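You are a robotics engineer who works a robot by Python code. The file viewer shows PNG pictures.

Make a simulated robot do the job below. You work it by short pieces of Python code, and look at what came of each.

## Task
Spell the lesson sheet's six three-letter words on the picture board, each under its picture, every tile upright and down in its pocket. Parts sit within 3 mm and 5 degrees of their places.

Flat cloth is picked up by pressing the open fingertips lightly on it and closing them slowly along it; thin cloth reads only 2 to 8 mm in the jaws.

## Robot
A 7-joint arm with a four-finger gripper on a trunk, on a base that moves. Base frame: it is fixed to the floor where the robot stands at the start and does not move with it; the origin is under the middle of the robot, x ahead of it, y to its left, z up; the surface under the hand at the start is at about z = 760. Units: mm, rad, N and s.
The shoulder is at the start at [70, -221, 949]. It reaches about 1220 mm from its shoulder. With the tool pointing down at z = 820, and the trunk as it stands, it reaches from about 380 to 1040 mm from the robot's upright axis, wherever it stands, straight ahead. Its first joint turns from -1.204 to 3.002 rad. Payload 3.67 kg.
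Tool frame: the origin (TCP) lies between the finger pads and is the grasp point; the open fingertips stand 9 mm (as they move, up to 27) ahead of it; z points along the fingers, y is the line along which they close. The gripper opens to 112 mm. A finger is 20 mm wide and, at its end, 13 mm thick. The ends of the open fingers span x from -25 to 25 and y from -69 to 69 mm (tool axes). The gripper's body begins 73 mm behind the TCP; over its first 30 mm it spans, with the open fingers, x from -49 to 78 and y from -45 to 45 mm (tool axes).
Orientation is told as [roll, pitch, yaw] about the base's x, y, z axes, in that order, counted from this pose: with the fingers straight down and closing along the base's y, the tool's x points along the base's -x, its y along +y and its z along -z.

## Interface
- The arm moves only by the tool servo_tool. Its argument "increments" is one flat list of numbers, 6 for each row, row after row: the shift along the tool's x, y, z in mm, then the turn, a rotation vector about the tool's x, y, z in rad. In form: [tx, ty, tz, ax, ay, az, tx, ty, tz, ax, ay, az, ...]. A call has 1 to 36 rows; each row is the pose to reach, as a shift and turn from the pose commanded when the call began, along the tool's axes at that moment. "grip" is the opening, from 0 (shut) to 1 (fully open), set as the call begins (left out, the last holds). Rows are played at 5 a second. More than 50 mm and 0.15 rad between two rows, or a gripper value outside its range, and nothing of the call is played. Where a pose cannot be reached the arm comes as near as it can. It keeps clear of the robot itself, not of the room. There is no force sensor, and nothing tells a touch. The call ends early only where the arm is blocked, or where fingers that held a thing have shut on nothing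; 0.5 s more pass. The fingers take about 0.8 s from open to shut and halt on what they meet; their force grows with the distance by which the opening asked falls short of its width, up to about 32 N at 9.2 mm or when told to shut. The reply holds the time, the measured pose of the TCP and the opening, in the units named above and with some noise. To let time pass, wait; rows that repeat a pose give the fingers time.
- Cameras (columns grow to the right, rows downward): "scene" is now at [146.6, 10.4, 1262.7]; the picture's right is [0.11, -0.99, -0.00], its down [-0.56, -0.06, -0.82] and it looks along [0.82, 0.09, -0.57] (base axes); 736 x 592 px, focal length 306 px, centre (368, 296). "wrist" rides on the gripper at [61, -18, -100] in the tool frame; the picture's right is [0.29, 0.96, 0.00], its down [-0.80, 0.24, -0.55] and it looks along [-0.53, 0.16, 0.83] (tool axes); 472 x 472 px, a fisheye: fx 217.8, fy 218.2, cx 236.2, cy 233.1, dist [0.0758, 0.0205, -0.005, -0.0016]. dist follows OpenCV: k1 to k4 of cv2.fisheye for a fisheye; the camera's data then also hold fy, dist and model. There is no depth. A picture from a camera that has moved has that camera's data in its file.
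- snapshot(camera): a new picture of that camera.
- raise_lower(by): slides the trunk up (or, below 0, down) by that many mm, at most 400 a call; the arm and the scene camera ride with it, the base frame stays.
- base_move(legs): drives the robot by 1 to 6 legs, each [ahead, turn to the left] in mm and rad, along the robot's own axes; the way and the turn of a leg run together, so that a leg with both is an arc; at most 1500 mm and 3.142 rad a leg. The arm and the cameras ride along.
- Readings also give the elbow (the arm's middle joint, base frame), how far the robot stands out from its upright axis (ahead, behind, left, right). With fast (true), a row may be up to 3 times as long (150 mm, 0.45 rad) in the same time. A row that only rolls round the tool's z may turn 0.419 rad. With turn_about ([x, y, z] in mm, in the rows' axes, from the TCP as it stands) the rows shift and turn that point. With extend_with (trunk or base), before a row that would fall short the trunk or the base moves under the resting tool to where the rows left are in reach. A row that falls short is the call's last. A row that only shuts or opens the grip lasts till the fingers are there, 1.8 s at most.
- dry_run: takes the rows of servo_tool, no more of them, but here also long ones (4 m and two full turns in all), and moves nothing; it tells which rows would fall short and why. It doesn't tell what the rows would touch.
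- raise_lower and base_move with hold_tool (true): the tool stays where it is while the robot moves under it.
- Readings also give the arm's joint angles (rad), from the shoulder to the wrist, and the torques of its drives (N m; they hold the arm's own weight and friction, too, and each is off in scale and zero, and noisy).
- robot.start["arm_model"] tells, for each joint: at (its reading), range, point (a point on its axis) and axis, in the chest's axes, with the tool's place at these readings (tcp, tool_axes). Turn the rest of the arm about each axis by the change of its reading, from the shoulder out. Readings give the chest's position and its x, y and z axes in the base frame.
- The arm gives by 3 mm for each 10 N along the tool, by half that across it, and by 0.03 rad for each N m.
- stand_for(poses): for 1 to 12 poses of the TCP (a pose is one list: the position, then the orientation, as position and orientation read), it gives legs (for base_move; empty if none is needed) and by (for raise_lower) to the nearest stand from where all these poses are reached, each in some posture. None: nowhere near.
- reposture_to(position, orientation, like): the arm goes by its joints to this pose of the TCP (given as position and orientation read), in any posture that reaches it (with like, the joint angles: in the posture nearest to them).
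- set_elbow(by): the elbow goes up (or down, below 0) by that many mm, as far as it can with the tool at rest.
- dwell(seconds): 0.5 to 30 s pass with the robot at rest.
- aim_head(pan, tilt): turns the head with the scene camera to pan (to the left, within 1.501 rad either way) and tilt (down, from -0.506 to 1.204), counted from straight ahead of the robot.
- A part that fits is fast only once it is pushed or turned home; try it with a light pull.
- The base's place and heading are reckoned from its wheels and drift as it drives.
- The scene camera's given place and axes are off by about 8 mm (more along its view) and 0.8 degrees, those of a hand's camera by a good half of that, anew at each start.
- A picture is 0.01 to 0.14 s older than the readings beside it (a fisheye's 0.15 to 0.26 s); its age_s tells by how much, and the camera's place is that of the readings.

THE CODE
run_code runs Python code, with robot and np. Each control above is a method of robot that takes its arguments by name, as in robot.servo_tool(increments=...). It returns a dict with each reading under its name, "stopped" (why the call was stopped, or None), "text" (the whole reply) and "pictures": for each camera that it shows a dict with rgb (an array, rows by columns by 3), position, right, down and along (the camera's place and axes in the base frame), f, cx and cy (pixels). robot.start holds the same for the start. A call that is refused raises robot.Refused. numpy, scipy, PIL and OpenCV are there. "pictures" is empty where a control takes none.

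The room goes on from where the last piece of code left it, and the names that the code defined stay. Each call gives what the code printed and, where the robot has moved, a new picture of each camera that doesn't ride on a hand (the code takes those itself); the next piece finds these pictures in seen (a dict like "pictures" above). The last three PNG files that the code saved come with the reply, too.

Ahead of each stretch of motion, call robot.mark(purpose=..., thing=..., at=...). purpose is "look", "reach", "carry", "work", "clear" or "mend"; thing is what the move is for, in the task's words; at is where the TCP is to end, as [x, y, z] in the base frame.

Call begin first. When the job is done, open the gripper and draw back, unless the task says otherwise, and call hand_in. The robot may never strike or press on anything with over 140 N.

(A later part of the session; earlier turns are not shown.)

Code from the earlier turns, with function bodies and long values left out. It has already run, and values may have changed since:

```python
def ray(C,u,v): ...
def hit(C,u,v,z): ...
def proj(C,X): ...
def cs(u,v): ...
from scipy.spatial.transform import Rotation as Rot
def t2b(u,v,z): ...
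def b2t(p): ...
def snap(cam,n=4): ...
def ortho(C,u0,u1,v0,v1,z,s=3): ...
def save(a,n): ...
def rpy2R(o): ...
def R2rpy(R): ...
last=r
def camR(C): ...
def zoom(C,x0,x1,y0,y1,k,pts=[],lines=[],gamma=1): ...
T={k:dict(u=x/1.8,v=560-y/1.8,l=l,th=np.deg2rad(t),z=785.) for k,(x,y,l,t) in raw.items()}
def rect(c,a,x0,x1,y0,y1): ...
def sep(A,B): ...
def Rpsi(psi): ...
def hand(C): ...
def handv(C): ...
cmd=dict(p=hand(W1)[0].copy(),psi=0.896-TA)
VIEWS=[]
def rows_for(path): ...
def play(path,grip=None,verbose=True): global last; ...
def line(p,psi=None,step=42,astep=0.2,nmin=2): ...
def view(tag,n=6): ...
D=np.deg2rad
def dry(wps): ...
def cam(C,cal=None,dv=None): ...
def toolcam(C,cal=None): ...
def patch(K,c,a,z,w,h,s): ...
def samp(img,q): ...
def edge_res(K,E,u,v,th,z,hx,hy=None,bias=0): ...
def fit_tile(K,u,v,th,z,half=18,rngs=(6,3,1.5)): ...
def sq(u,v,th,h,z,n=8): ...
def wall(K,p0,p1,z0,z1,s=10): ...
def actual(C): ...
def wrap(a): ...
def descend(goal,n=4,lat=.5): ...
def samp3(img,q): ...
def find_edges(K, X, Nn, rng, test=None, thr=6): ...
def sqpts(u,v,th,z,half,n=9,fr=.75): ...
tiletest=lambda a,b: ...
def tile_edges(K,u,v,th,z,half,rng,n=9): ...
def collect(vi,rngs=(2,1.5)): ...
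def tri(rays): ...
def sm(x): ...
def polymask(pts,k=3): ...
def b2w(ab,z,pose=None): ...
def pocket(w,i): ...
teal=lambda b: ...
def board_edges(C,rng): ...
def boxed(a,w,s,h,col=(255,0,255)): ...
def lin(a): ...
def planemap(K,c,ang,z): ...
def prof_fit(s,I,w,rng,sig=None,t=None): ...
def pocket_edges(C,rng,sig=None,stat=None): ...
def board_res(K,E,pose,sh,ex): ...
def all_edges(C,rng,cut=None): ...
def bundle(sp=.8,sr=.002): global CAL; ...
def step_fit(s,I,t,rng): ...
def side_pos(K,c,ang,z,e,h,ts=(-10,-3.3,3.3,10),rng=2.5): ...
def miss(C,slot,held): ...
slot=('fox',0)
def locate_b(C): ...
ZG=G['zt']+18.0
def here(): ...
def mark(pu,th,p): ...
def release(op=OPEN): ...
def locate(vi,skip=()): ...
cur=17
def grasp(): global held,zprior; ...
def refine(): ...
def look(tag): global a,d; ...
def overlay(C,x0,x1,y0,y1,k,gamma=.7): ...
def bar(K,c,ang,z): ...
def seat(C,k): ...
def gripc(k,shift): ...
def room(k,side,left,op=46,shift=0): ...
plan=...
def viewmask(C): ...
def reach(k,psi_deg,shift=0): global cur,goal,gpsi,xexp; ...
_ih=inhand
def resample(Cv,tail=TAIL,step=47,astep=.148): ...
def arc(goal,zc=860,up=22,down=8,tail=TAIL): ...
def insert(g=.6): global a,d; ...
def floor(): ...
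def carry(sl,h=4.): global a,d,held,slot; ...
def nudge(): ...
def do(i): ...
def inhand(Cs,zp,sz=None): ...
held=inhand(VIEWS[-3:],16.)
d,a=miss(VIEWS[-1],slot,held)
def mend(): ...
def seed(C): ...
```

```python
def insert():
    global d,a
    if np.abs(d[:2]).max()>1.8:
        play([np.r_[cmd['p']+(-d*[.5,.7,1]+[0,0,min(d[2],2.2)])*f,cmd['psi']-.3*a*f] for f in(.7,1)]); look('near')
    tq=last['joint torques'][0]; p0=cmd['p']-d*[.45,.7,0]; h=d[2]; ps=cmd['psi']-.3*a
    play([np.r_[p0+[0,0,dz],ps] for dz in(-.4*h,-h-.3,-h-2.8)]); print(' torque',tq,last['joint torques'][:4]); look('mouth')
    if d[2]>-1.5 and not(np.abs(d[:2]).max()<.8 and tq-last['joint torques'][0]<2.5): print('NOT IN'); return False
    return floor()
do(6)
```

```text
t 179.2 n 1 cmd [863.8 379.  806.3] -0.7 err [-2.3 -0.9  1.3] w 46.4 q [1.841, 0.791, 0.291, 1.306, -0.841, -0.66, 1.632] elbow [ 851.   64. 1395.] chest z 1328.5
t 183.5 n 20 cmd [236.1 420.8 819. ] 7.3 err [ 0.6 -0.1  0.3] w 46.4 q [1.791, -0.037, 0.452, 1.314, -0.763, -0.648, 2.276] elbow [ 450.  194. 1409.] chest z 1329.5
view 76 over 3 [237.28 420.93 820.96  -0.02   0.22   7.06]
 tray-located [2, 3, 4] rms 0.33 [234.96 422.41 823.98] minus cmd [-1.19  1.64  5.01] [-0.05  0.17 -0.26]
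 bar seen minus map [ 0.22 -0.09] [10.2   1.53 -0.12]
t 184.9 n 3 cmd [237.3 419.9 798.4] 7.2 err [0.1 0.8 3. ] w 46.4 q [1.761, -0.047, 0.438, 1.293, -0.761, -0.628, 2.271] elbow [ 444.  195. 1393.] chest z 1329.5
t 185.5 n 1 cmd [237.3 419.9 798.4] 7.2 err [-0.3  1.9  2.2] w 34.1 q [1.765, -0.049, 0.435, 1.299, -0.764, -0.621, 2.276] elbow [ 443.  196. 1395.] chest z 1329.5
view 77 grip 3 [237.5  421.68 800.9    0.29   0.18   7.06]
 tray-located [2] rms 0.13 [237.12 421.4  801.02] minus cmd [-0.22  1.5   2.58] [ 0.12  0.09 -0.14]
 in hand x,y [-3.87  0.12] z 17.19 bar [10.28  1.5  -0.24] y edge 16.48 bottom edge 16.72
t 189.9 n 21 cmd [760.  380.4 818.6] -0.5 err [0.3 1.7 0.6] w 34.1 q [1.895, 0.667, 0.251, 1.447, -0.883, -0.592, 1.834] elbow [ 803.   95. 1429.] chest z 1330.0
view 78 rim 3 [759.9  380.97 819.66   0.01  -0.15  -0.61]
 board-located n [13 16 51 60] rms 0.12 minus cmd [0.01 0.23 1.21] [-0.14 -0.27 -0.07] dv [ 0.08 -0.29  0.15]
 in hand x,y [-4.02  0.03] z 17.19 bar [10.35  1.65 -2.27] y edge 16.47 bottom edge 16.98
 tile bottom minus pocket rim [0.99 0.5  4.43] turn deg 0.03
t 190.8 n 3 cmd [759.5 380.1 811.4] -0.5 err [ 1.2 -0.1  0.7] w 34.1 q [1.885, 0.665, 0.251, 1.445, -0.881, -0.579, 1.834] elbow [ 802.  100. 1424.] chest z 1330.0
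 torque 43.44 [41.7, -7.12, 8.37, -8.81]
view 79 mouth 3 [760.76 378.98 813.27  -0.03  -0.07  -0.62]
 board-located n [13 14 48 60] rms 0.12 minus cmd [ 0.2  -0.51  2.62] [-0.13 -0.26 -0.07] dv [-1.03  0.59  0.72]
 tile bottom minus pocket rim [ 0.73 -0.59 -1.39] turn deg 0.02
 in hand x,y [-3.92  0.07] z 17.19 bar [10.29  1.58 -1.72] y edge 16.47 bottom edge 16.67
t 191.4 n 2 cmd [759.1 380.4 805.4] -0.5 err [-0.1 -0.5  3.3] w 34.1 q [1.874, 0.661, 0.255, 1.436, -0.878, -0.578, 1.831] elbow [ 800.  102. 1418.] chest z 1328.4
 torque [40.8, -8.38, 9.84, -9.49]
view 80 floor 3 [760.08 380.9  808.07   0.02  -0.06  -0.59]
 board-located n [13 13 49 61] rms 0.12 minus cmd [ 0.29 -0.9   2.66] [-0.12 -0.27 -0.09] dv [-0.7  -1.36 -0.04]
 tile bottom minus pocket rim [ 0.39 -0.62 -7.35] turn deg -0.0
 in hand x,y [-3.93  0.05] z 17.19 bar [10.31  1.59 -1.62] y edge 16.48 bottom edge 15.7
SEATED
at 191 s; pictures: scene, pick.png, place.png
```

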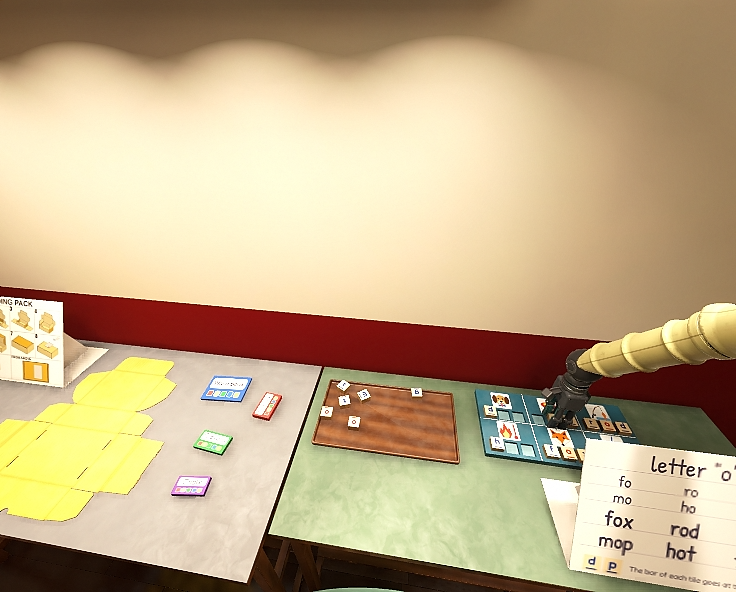

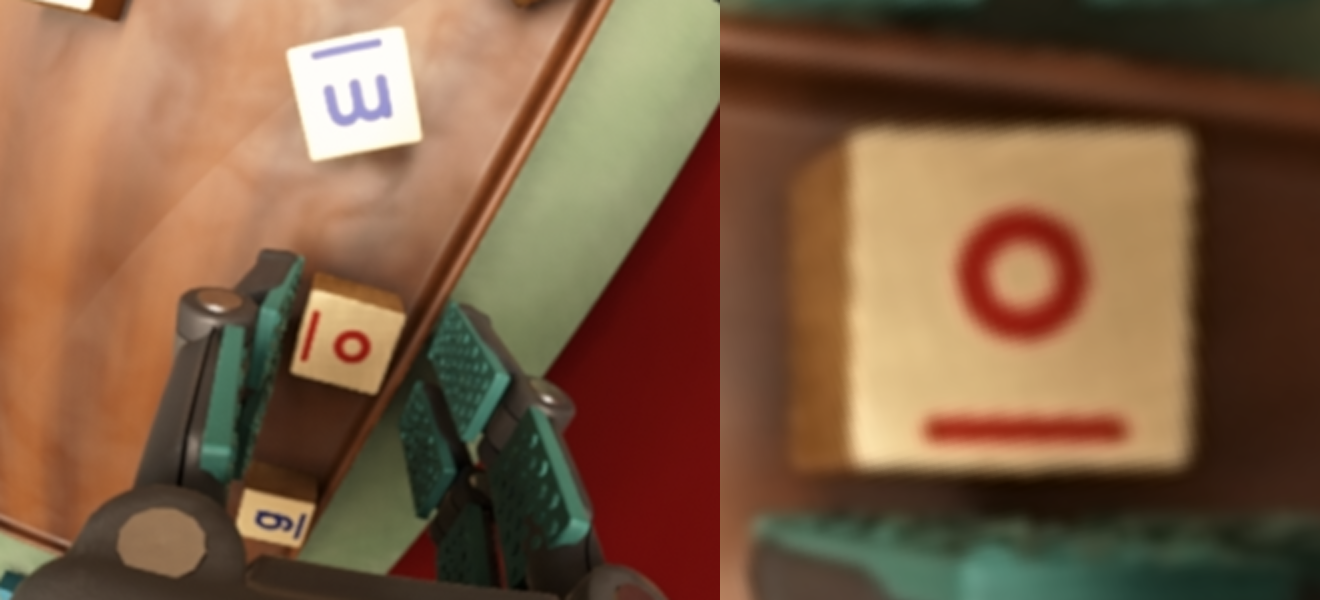

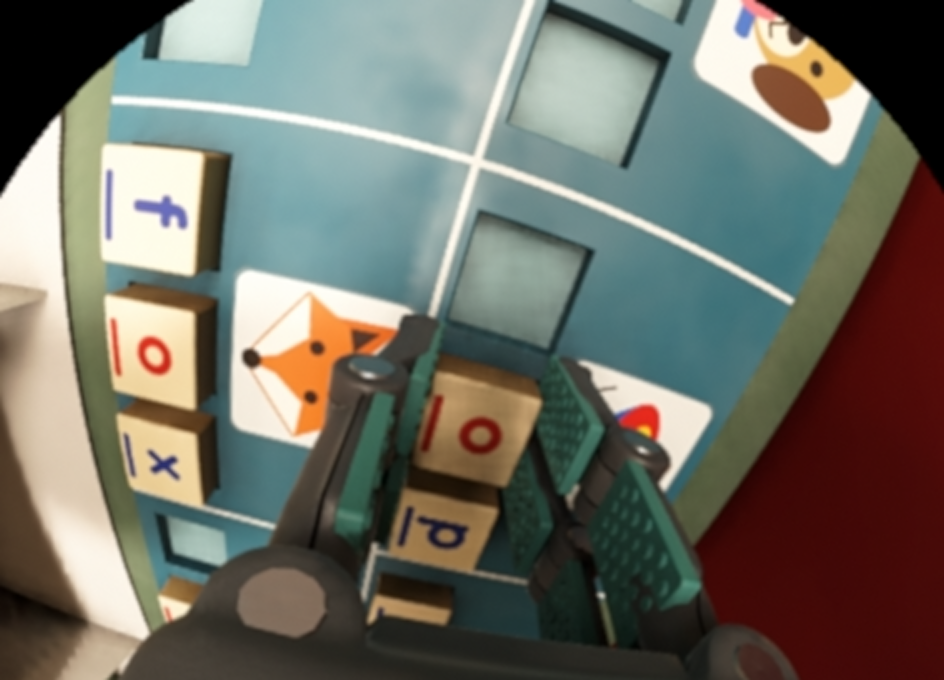

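```python
do(7)
```

```text
t 192.1 n 1 cmd [759.1 380.4 805.4] -0.5 err [-0.1  0.4  1.8] w 46.4 q [1.871, 0.661, 0.257, 1.433, -0.874, -0.578, 1.827] elbow [ 797.  100. 1417.] chest z 1328.2
t 196.9 n 21 cmd [161.9 394.5 819. ] 125.7 err [0.1 0.5 0.5] w 46.4 q [1.667, 0.03, 0.756, 1.3, -1.176, -0.838, 0.485] elbow [ 473.  201. 1351.] chest z 1327.5
view 81 over 2 [163.69 395.47 817.66  -0.05   0.12 125.62]
 tray-located [2, 10, 11] rms 0.21 [162.83 395.24 817.93] minus cmd [ 0.94  0.73 -1.04] [-0.08  0.03 -0.06]
 bar seen minus map [0.25 0.11] [10.31  1.47 -1.06]
t 197.9 n 3 cmd [161.9 394.2 802.1] 125.2 err [0.7 0.5 1.2] w 46.4 q [1.637, 0.026, 0.759, 1.276, -1.192, -0.836, 0.492] elbow [ 474.  204. 1338.] chest z 1330.1
t 198.8 n 1 cmd [161.9 394.2 802.1] 125.2 err [-0.9 -0.2  1.6] w 33.9 q [1.639, 0.024, 0.759, 1.278, -1.192, -0.836, 0.494] elbow [ 475.  201. 1338.] chest z 1330.1
view 82 grip 2 [161.1  393.54 802.19  -0.18   0.15 125.2 ]
 tray-located [11] rms 0.21 [162.34 395.08 802.11] minus cmd [0.45 0.9  0.03] [-0.09  0.01 -0.01]
 in hand x,y [ 4.7  -0.38] z 18.18 bar [10.32  1.42  0.75] y edge 16.49 bottom edge 16.73
t 204.9 n 25 cmd [862.  271.5 819.6] 179.5 err [ 0.4 -1.2  1.4] w 33.9 q [1.904, 1.121, 0.483, 1.609, -1.405, -0.787, -1.185] elbow [ 956.  -65. 1377.] chest z 1329.3
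view 83 rim 2 [862.88 271.47 819.27  -0.03  -0.17 179.15]
 board-located n [ 0  0 51 54] rms 0.09 minus cmd [ 0.78 -1.31  0.16] [-0.05 -0.2  -0.3 ] dv [-0.08 -1.24  0.48]
 in hand x,y [ 4.98 -0.4 ] z 18.25 bar [10.06  1.25  0.38] y edge 16.48 bottom edge 16.44
 tile bottom minus pocket rim [ 1.58 -0.5   3.3 ] turn deg -0.2
t 205.8 n 3 cmd [861.3 271.9 813.5] 179.5 err [1.  1.  3.4] w 33.9 q [1.892, 1.112, 0.485, 1.6, -1.398, -0.777, -1.187] elbow [ 949.  -60. 1377.] chest z 1329.1
 torque 30.93 [28.1, -11.45, 14.83, -6.31]
view 84 mouth 2 [861.44 272.2  816.92  -0.19  -0.17 179.16]
 board-located n [ 0  0 47 50] rms 0.08 minus cmd [0.35 0.06 3.5 ] [-0.08 -0.28 -0.32] dv [ 0.23 -0.25  0.08]
 tile bottom minus pocket rim [0.39 1.25 0.53] turn deg -0.16
NOT IN
CHECK
at 206 s; pictures: scene, pick.png, place.png
```

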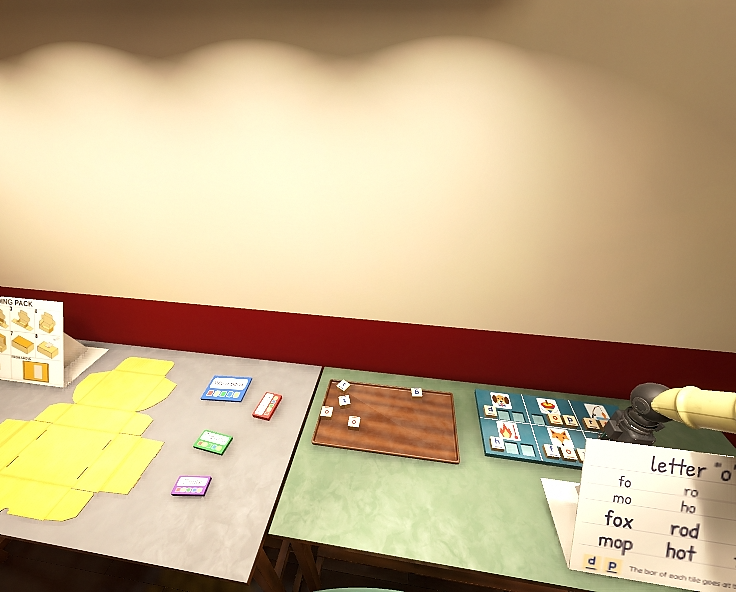

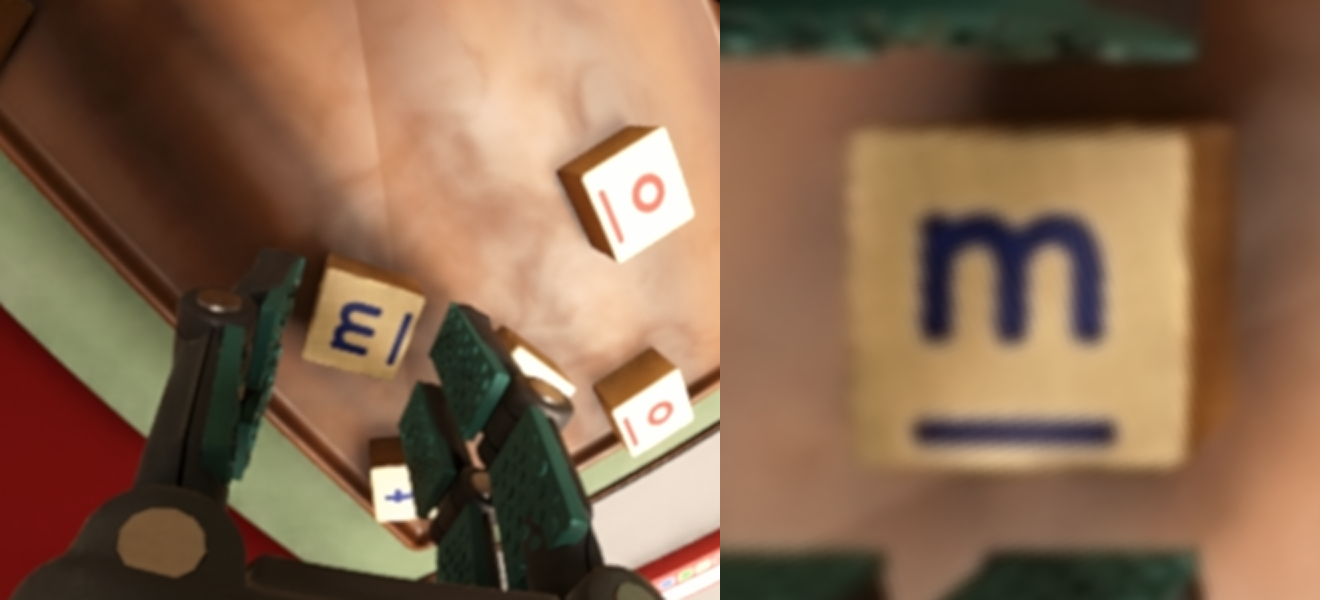

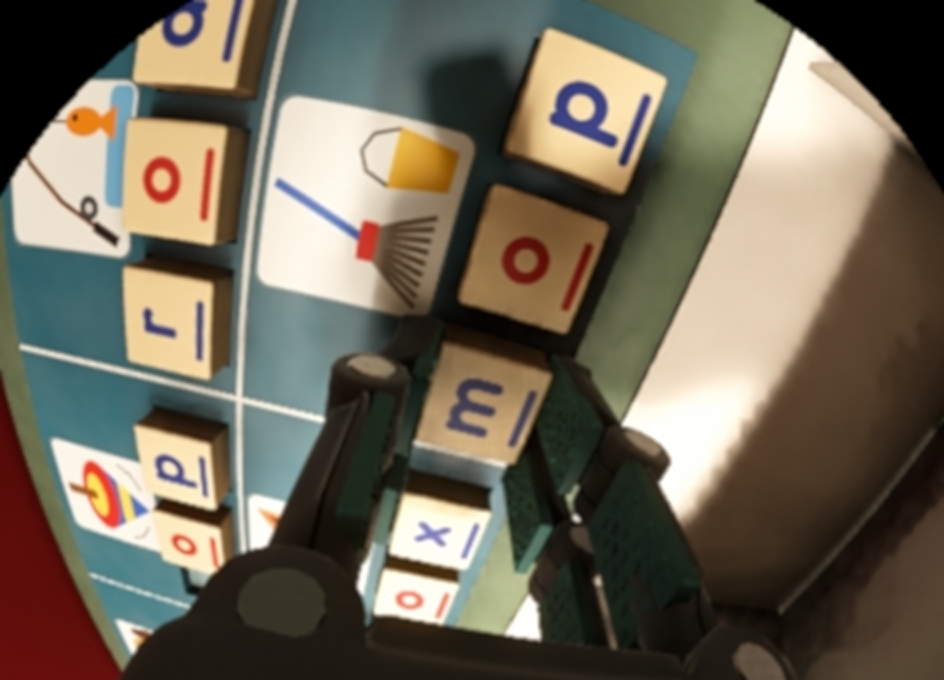

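```python
d=d*[.8,.8,1]; print(mend())
```

```text
t 206.9 n 3 cmd [861.  271.  812.3] 179.5 err [1.3 0.7 0.8] w 33.9 q [1.888, 1.112, 0.483, 1.599, -1.396, -0.771, -1.19] elbow [ 953.  -58. 1376.] chest z 1328.3
 torque [31.68, -10.99, 15.97, -6.89]
view 85 mouth 2 [863.49 271.77 813.09  -0.02  -0.28 179.13]
 board-located n [ 0  0 47 51] rms 0.08 minus cmd [0.8  0.17 1.5 ] [-0.04 -0.22 -0.35] dv [-1.64 -0.57  0.71]
 tile bottom minus pocket rim [ 0.61  0.47 -2.65] turn deg -0.19
 in hand x,y [ 5.   -0.42] z 18.23 bar [10.06  1.24  0.39] y edge 16.47 bottom edge 16.01
t 207.4 n 2 cmd [860.7 270.8 807.6] 179.5 err [-0.6  0.1  2.6] w 33.9 q [1.881, 1.105, 0.48, 1.597, -1.398, -0.764, -1.183] elbow [ 951.  -60. 1373.] chest z 1328.4
 torque [29.85, -11.23, 12.97, -5.0]
view 86 floor 2 [861.61 271.03 809.13  -0.04  -0.04 179.2 ]
 board-located n [ 0  0 48 49] rms 0.08 minus cmd [ 0.56 -0.27  2.42] [-0.03 -0.19 -0.36] dv [-0.37 -0.54  0.84]
 tile bottom minus pocket rim [ 0.03 -0.25 -6.48] turn deg -0.2
 in hand x,y [ 5.   -0.41] z 18.23 bar [10.05  1.25  0.42] y edge 16.47 bottom edge nan
True
at 207 s; pictures: scene, place.png
```

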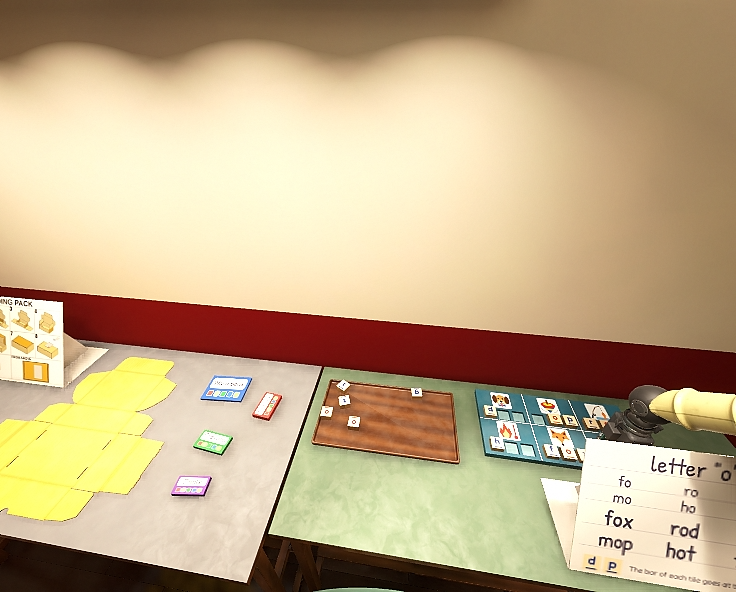

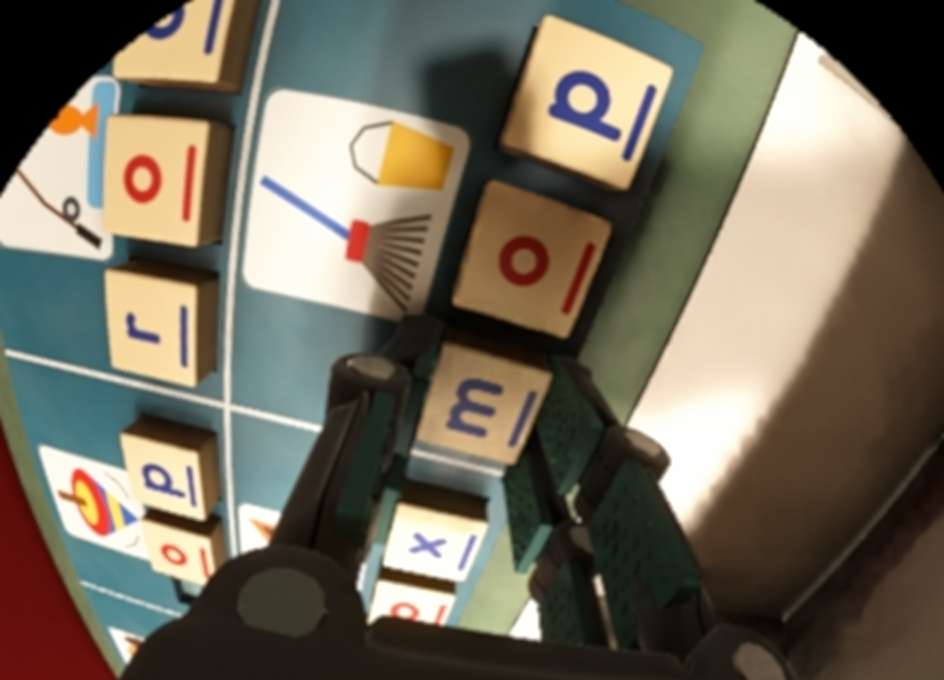

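```python
def aim():
    e1=(actual(VIEWS[-1])[0]-cmd['p'])[:2]; ep=np.array([-.1,-.3])+np.array([.75,.45])*e1
    return np.r_[d[:2]+ep-e1,0],e1
def insert():
    global d,a
    c,e1=aim()
    if np.abs(e1-[-.2,-.5]).max()>1.9:
        play([np.r_[cmd['p']+(-c+[0,0,min(d[2],2.2)-d[2]])*f,cmd['psi']-.3*a*f] for f in(.7,1)]); look('near'); c=.5*aim()[0]+.5*d*[1,1,0]
    tq=last['joint torques'][0]; p0=cmd['p']-c; h=d[2]; ps=cmd['psi']-.5*a
    play([np.r_[p0+[0,0,dz],ps] for dz in(-.4*h,-h-.3,-h-2.8)]); print(' torque',tq,last['joint torques'][:4]); look('mouth')
    if d[2]>-1.5 and not(np.abs(d[:2]).max()<.8 and tq-last['joint torques'][0]<2.5): print('NOT IN'); return False
    return floor()
do(8)
```

```text
t 208.0 n 1 cmd [860.7 270.8 807.6] 179.5 err [0.5 0.8 0. ] w 46.4 q [1.878, 1.105, 0.48, 1.595, -1.398, -0.763, -1.185] elbow [ 947.  -57. 1370.] chest z 1328.3
t 213.4 n 22 cmd [144.9 289.2 819. ] 180.7 err [-0.6  0.3 -1.7] w 46.4 q [1.677, 0.072, 0.817, 1.562, -1.421, -0.829, -0.155] elbow [ 497.  200. 1360.] chest z 1329.0
view 87 over 11 [ 147.34  290.48  817.3    -0.1    -0.03 -179.46]
 tray-located [1, 11] rms 0.23 [144.9  291.23 818.26] minus cmd [ 0.03  2.07 -0.72] [-0.    0.02 -0.19]
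 bar seen minus map [-0.03  0.09] [10.14  1.35 -0.48]
t 214.5 n 3 cmd [145.4 287.8 801.9] 180.5 err [-0.7  0.7 -0.5] w 46.4 q [1.658, 0.059, 0.801, 1.546, -1.429, -0.812, -0.152] elbow [ 491.  201. 1350.] chest z 1329.0
t 215.2 n 1 cmd [145.4 287.8 801.9] 180.5 err [-0.2  0.6 -0.7] w 34.5 q [1.658, 0.059, 0.801, 1.545, -1.428, -0.812, -0.154] elbow [ 491.  201. 1350.] chest z 1329.0
view 88 grip 11 [ 145.92  288.03  800.24   -0.07   -0.06 -179.44]
 tray-located [1, 6] rms 0.19 [147.15 289.01 801.46] minus cmd [ 1.79  1.18 -0.42] [-0.09  0.02 -0.04]
 in hand x,y [2.7  0.05] z 16.63 bar [10.04  1.33 -0.61] y edge 16.54 bottom edge 17.1
t 221.8 n 31 cmd [616.9 274.6 818. ] -0.5 err [-0.9  0.6  0.3] w 34.5 q [1.96, 0.618, 0.284, 1.831, -1.4, -0.497, 2.51] elbow [ 780.  101. 1459.] chest z 1328.7
view 89 rim 11 [617.16 275.63 818.31   0.16  -0.05  -0.7 ]
 board-located n [ 7  0 49 16] rms 0.08 minus cmd [-0.59  0.77  0.26] [ 0.14 -0.19 -0.2 ] dv [-0.84 -0.29 -0.  ]
 in hand x,y [2.56 0.04] z 16.7 bar [10.19  1.54 -0.31] y edge 16.5 bottom edge 17.11
 tile bottom minus pocket rim [-0.24  1.66  3.41] turn deg -0.1
t 222.6 n 3 cmd [617.1 273.6 811.8] -0.5 err [-0.6 -1.2  3.4] w 34.5 q [1.953, 0.614, 0.279, 1.831, -1.408, -0.487, 2.52] elbow [ 778.  104. 1457.] chest z 1328.8
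 torque 41.26 [38.25, -7.51, 10.54, -4.77]
view 90 mouth 11 [617.53 273.59 814.55   0.36  -0.12  -0.67]
 board-located n [ 8  0 41 16] rms 0.06 minus cmd [-0.77  0.28  2.86] [ 0.2  -0.13 -0.21] dv [-1.18  0.33  0.14]
 tile bottom minus pocket rim [-0.26  0.27 -0.2 ] turn deg -0.06
NOT IN
CHECK
at 223 s; pictures: scene, pick.png, place.png
```

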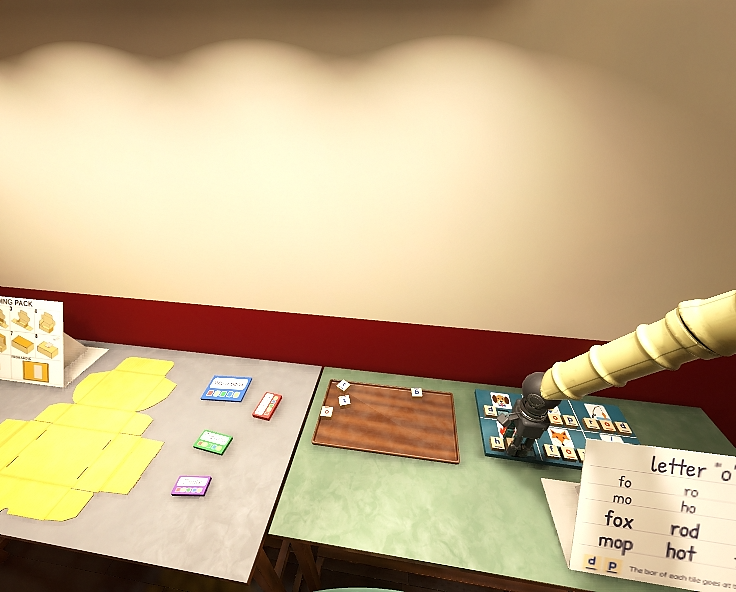

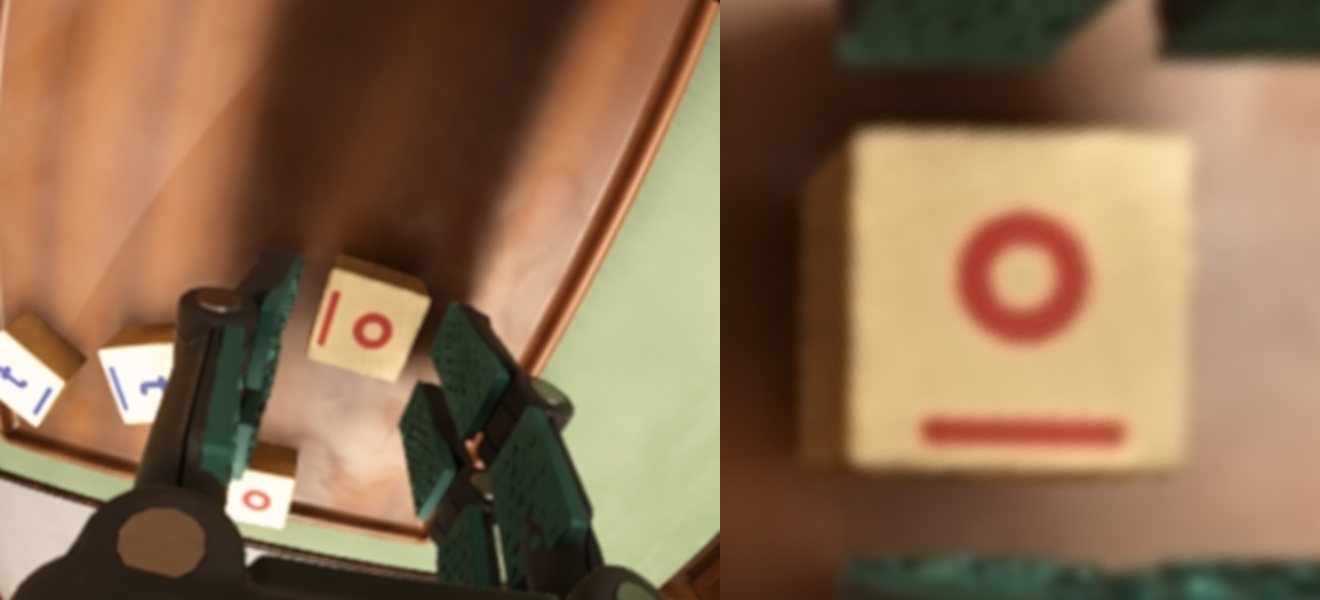

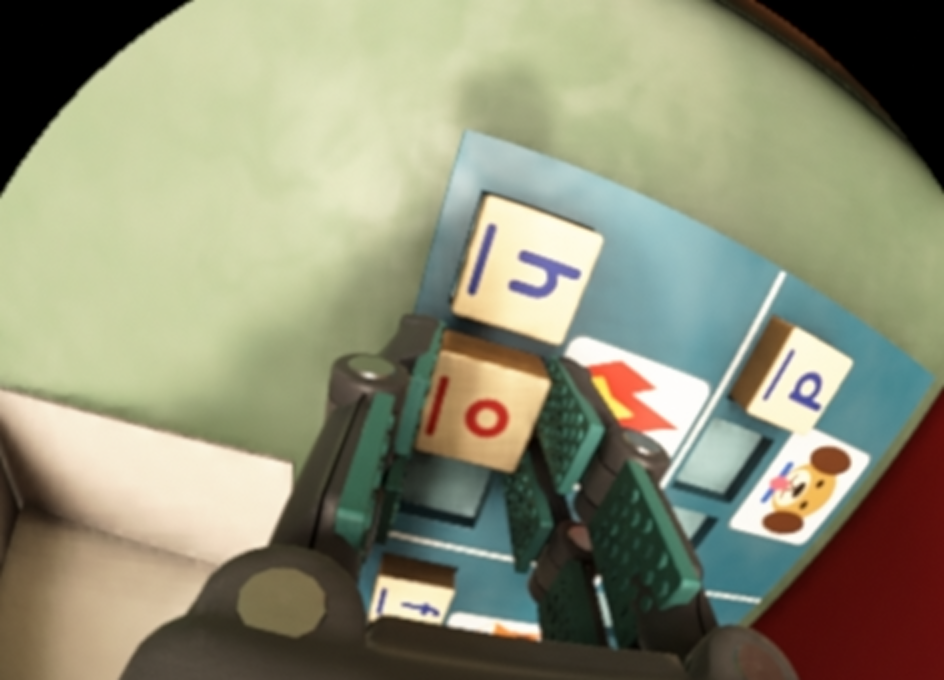

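```python
seat(VIEWS[-1],14)
d=np.array([-.6,.3,-.2]); print(mend())
```

```text
seat ('hot', 0) bar off (v,-u) [ 0.91 -0.59] size [10.06  1.33 -0.2 ] slope (v,-u) [ 0.06 -0.12]
t 223.7 n 3 cmd [617.6 273.4 810.6] -0.5 err [-0.4 -0.8  2.3] w 34.5 q [1.95, 0.613, 0.279, 1.824, -1.401, -0.487, 2.51] elbow [ 779.  104. 1456.] chest z 1328.8
 torque [40.3, -6.35, 10.97, -6.24]
view 91 mouth 11 [619.52 274.75 812.55   0.11  -0.2   -0.77]
 board-located n [ 8  0 41 15] rms 0.07 minus cmd [-0.22  0.77  0.94] [ 0.12 -0.12 -0.23] dv [-2.12 -0.6  -0.98]
 tile bottom minus pocket rim [ 0.79  0.46 -3.32] turn deg -0.08
 in hand x,y [2.59 0.04] z 16.67 bar [10.2   1.53 -0.3 ] y edge 16.5 bottom edge 17.08
t 224.3 n 2 cmd [617.1 273.1 806.6] -0.5 err [ 0.9 -0.4  0.7] w 34.5 q [1.941, 0.609, 0.278, 1.82, -1.405, -0.48, 2.517] elbow [ 775.  108. 1456.] chest z 1328.8
 torque [39.73, -5.67, 9.39, -6.3]
view 92 floor 11 [618.65 273.93 807.99   0.17  -0.13  -0.69]
 board-located n [ 9  0 42 17] rms 0.07 minus cmd [-0.17  0.42  0.7 ] [ 0.14 -0.13 -0.24] dv [-1.68 -0.39 -0.74]
 tile bottom minus pocket rim [ 0.37 -0.15 -7.64] turn deg -0.09
 in hand x,y [2.59 0.04] z 16.67 bar [10.2   1.54 -0.33] y edge 16.5 bottom edge 16.15
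True
at 224 s; pictures: scene, place.png
```

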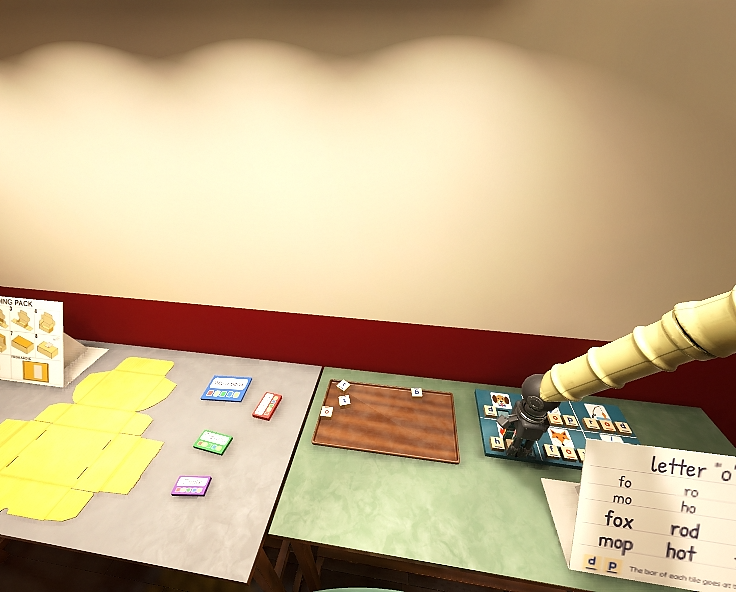

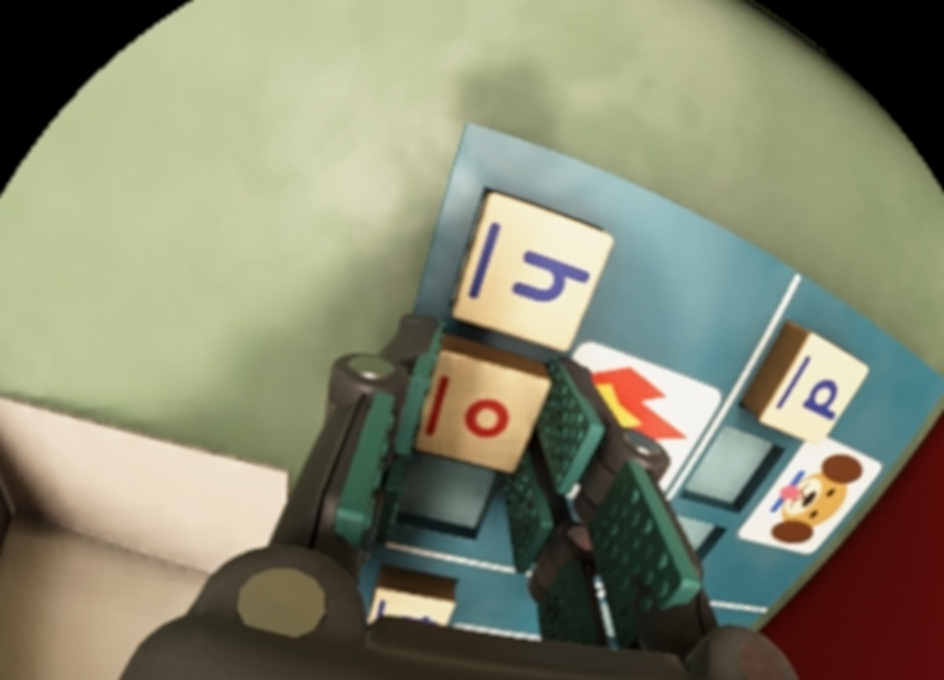

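```python
c=gripc(10,4); txt=robot.dry_run(increments=rows_for(arc([c[0],c[1],ZG,D(3)],zc=872,up=20,down=34)))['text']; print(txt)
if txt.startswith('every row'): do(9)
```

```text
every row is in reach
t 224.9 n 1 cmd [617.1 273.1 806.6] -0.5 err [0.7 0.2 0.9] w 46.5 q [1.939, 0.611, 0.279, 1.819, -1.401, -0.482, 2.512] elbow [ 779.  110. 1454.] chest z 1328.7
t 229.2 n 19 cmd [ 53.3 311.8 819. ] 3.4 err [1.3 1.5 2.2] w 46.5 q [1.719, -0.161, 0.705, 1.356, -1.117, -0.763, 2.803] elbow [ 376.  184. 1376.] chest z 1329.2
view 93 over 10 [ 54.22 313.37 819.91   0.04   0.28   3.11]
 tray-located [10] rms 0.25 [ 55.13 314.37 819.36] minus cmd [1.8  2.59 0.39] [ 0.01  0.12 -0.15]
 bar seen minus map [0.33 0.07] [10.    1.45 -0.63]
t 230.1 n 3 cmd [ 52.8 309.8 801.2] 3.1 err [-0.2  0.7  1.3] w 46.5 q [1.688, -0.169, 0.7, 1.333, -1.131, -0.757, 2.813] elbow [ 373.  186. 1362.] chest z 1329.5
t 231.0 n 1 cmd [ 52.8 309.8 801.2] 3.1 err [-0.6  1.3  0.6] w 34.1 q [1.689, -0.169, 0.698, 1.337, -1.131, -0.757, 2.815] elbow [ 370.  186. 1362.] chest z 1329.5
view 94 grip 10 [ 53.39 310.68 801.52  -0.03   0.16   2.65]
 tray-located [] rms 0.0 [ 53.23 310.22 801.99] minus cmd [0.46 0.44 0.77] [-0.01  0.06 -0.25]
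 in hand x,y [-5.12 -0.26] z 17.62 bar [10.18  1.47  0.02] y edge 16.54 bottom edge nan
t 237.3 n 30 cmd [620.6 381.8 819. ] 179.5 err [-0.   1.1  0.3] w 34.1 q [1.712, 0.764, 0.735, 1.552, -1.417, -0.84, -0.84] elbow [ 832.   85. 1358.] chest z 1330.4
view 95 rim 10 [621.89 381.75 819.69   0.1    0.04 179.17]
 board-located n [12  7 43 54] rms 0.15 minus cmd [ 1.36 -0.28  1.34] [-0.02 -0.11 -0.32] dv [ 0.03 -0.24  0.68]
 in hand x,y [-5.25 -0.16] z 17.96 bar [10.01  1.22 -0.18] y edge 16.29 bottom edge 16.74
 tile bottom minus pocket rim [1.39 0.14 4.34] turn deg -0.22
t 238.2 n 3 cmd [619.6 381.8 811.9] 179.6 err [0.9 0.8 0.3] w 34.1 q [1.702, 0.759, 0.733, 1.541, -1.415, -0.833, -0.843] elbow [ 829.   86. 1355.] chest z 1330.4
 torque 43.5 [42.95, -2.26, 16.18, -6.83]
view 96 mouth 10 [622.76 381.39 813.98   0.01  -0.07 179.26]
 board-located n [ 9  5 44 54] rms 0.14 minus cmd [1.27 0.12 1.6 ] [-0.01 -0.09 -0.44] dv [-1.87  0.54 -0.49]
 tile bottom minus pocket rim [ 0.36  0.54 -2.54] turn deg -0.22
 in hand x,y [-5.15 -0.19] z 17.83 bar [ 9.99  1.23 -0.37] y edge 16.32 bottom edge 16.47
t 238.8 n 2 cmd [619.4 381.5 807. ] 179.6 err [0.2 0.5 0.8] w 34.1 q [1.696, 0.756, 0.731, 1.539, -1.417, -0.826, -0.84] elbow [ 824.   91. 1355.] chest z 1330.4
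 torque [42.73, -2.88, 15.54, -5.29]
view 97 floor 10 [620.73 382.72 808.55  -0.02   0.04 179.14]
 board-located n [ 8  6 43 54] rms 0.14 minus cmd [ 1.72 -0.37  1.87] [-0.04 -0.04 -0.44] dv [ 0.39 -1.62  0.35]
 tile bottom minus pocket rim [ 0.63 -0.26 -7.14] turn deg -0.22
 in hand x,y [-5.16 -0.19] z 17.83 bar [10.01  1.23 -0.31] y edge 16.28 bottom edge nan
SEATED
at 239 s; pictures: scene, pick.png, place.png
```

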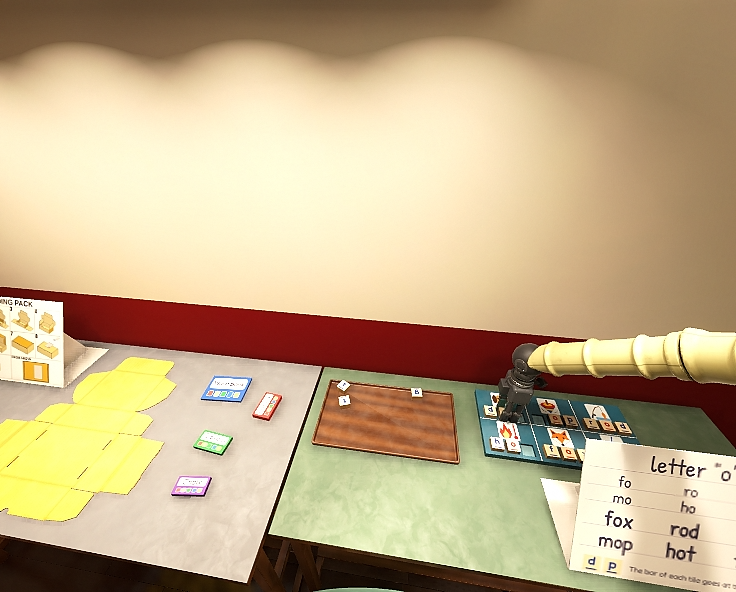

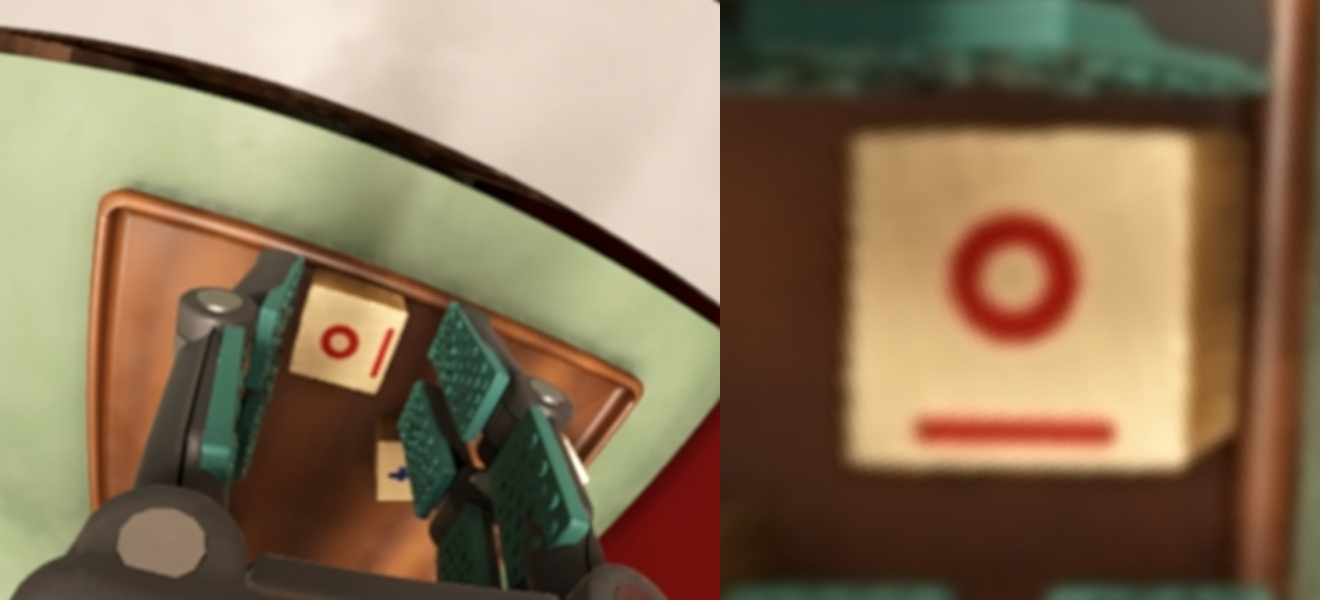

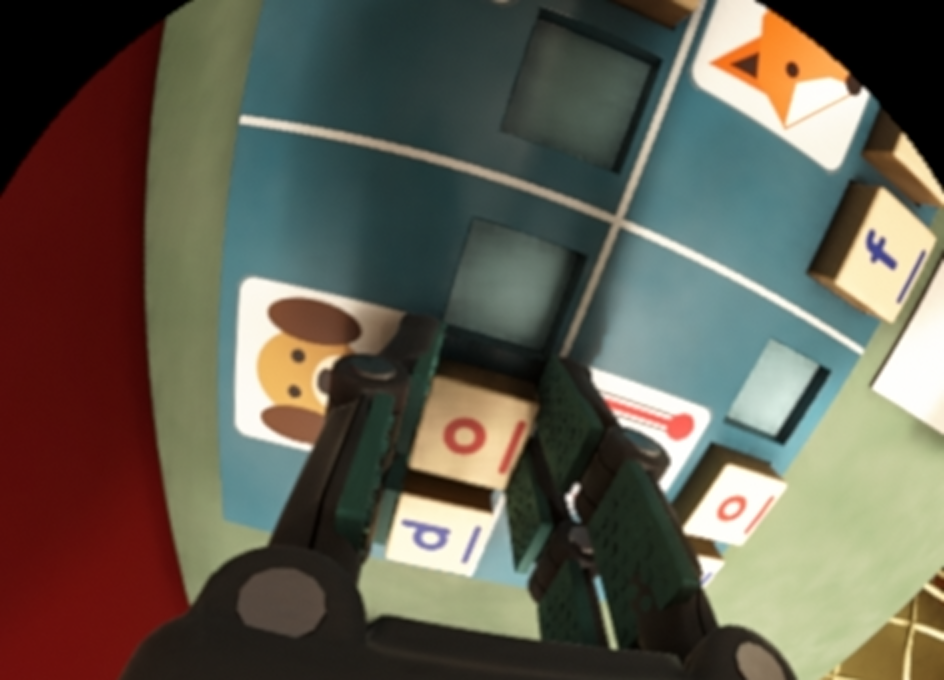

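```python
do(11)
```

```text
t 239.6 n 1 cmd [619.4 381.5 807. ] 179.6 err [ 0.8 -1.2  1.6] w 46.2 q [1.686, 0.761, 0.747, 1.538, -1.429, -0.834, -0.84] elbow [ 826.   87. 1350.] chest z 1330.8
t 243.6 n 18 cmd [ 85.4 422.5 819. ] 150.1 err [-0.5  0.5  0.8] w 46.2 q [1.546, -0.052, 0.915, 1.072, -1.239, -0.991, 0.017] elbow [ 427.  196. 1295.] chest z 1330.8
view 98 over 1 [ 86.33 422.52 819.63   0.16   0.02 150.03]
 tray-located [6] rms 0.23 [ 87.18 423.2  821.74] minus cmd [1.76 0.7  2.77] [ 0.08  0.03 -0.13]
 bar seen minus map [ 0.05 -0.34] [10.21  1.48 -1.01]
t 244.4 n 3 cmd [ 85.1 421.8 799.8] 149.6 err [0.7 0.9 2.8] w 46.2 q [1.52, -0.066, 0.901, 1.04, -1.236, -0.979, 0.014] elbow [ 422.  196. 1283.] chest z 1330.1
t 245.3 n 1 cmd [ 85.1 421.8 799.8] 149.6 err [0.8 0.4 2.8] w 34.1 q [1.522, -0.065, 0.901, 1.044, -1.236, -0.977, 0.016] elbow [ 420.  193. 1283.] chest z 1330.1
view 99 grip 1 [ 86.78 421.77 801.38   0.2   -0.02 149.43]
 tray-located [6] rms 0.17 [ 87.16 423.2  801.25] minus cmd [2.06 1.36 1.46] [ 0.08 -0.   -0.16]
 in hand x,y [ 4.18 -0.21] z 17.29 bar [10.19  1.49  0.18] y edge 16.6 bottom edge 16.24
t 250.7 n 23 cmd [715.8 380.7 818.7] 179.5 err [ 1.1 -0.5  0.4] w 34.1 q [1.716, 0.873, 0.723, 1.489, -1.374, -0.852, -1.026] elbow [ 872.   45. 1351.] chest z 1328.6
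view 100 rim 1 [716.55 381.54 818.89  -0.01  -0.09 179.45]
 board-located n [ 3  0 51 37] rms 0.11 minus cmd [ 1.38 -0.68 -0.07] [-0.1  -0.1  -0.01] dv [ 0.62 -1.47 -0.26]
 in hand x,y [ 4.26 -0.19] z 17.32 bar [ 9.98  1.14 -0.15] y edge 16.45 bottom edge 16.28
 tile bottom minus pocket rim [ 2.04 -0.22  3.1 ] turn deg 0.09
t 251.7 n 3 cmd [714.2 380.9 812.8] 179.4 err [-0.5  1.   2.9] w 34.1 q [1.696, 0.869, 0.74, 1.482, -1.386, -0.853, -1.019] elbow [ 870.   50. 1350.] chest z 1330.0
 torque 42.01 [40.37, -2.51, 15.16, -4.91]
view 101 mouth 1 [713.98 381.66 815.88  -0.     0.02 179.44]
 board-located n [ 3  0 47 35] rms 0.1 minus cmd [0.15 0.75 2.51] [-0.08 -0.01  0.  ] dv [ 0.37 -0.03 -0.57]
 tile bottom minus pocket rim [-0.73  1.34 -0.21] turn deg 0.06
NOT IN
CHECK
at 252 s; pictures: scene, pick.png, place.png
```

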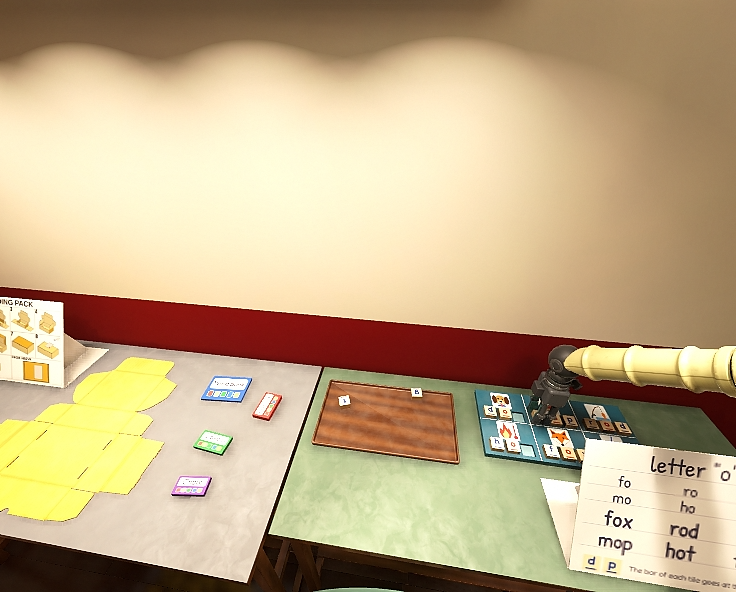

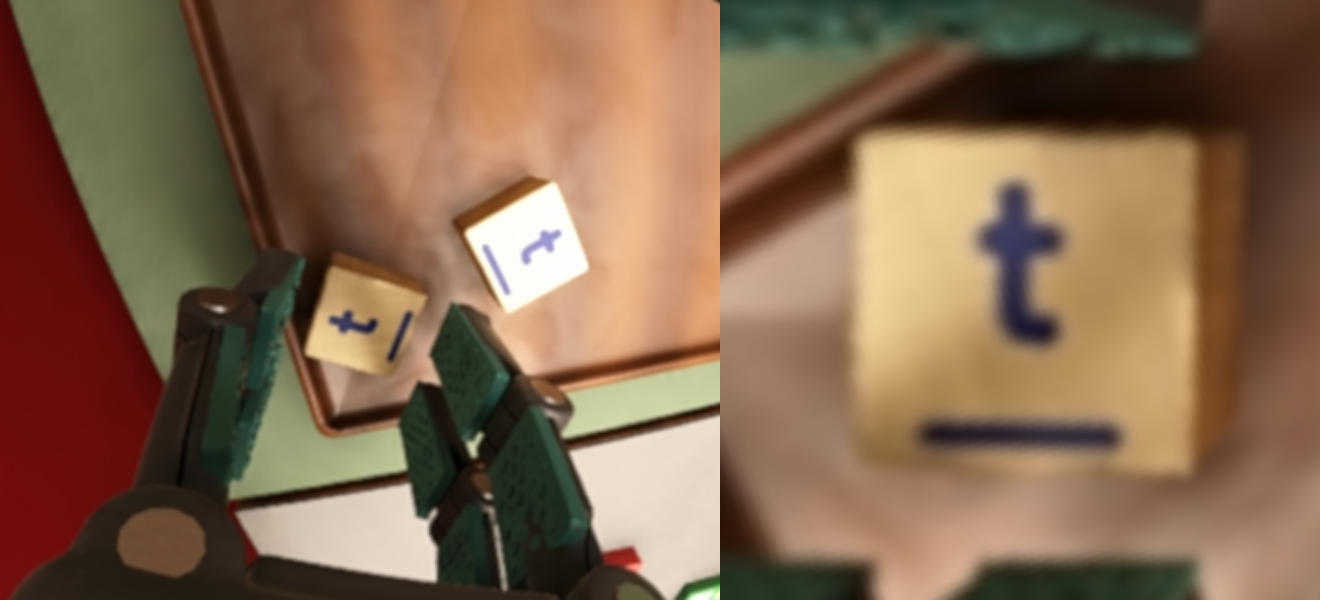

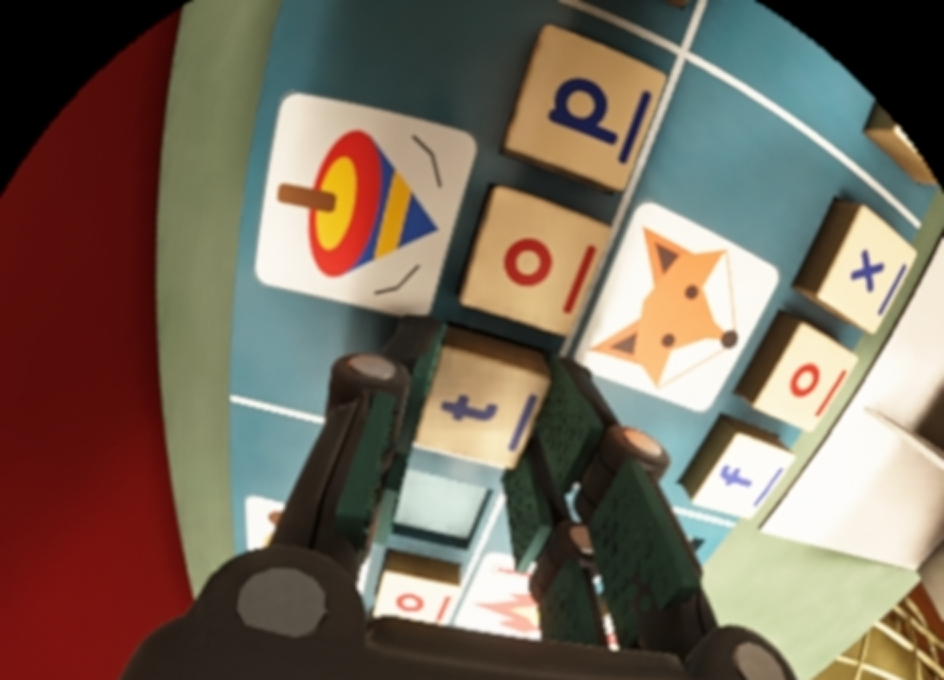

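```python
d=d*[.9,.9,1]; print(mend())
```

```text
t 252.7 n 3 cmd [714.8 379.9 811.6] 179.4 err [-0.2  0.1  2.3] w 34.1 q [1.696, 0.873, 0.738, 1.484, -1.384, -0.852, -1.023] elbow [ 872.   47. 1348.] chest z 1329.9
 torque [42.35, -4.14, 17.14, -7.52]
view 102 mouth 1 [715.76 381.08 813.75   0.02  -0.05 179.5 ]
 board-located n [ 3  0 50 35] rms 0.11 minus cmd [0.28 0.45 2.47] [-0.07 -0.08  0.02] dv [-0.73 -0.76  0.31]
 tile bottom minus pocket rim [-0.09  0.01 -1.46] turn deg 0.08
NOT IN
False
at 253 s; pictures: scene, place.png
```

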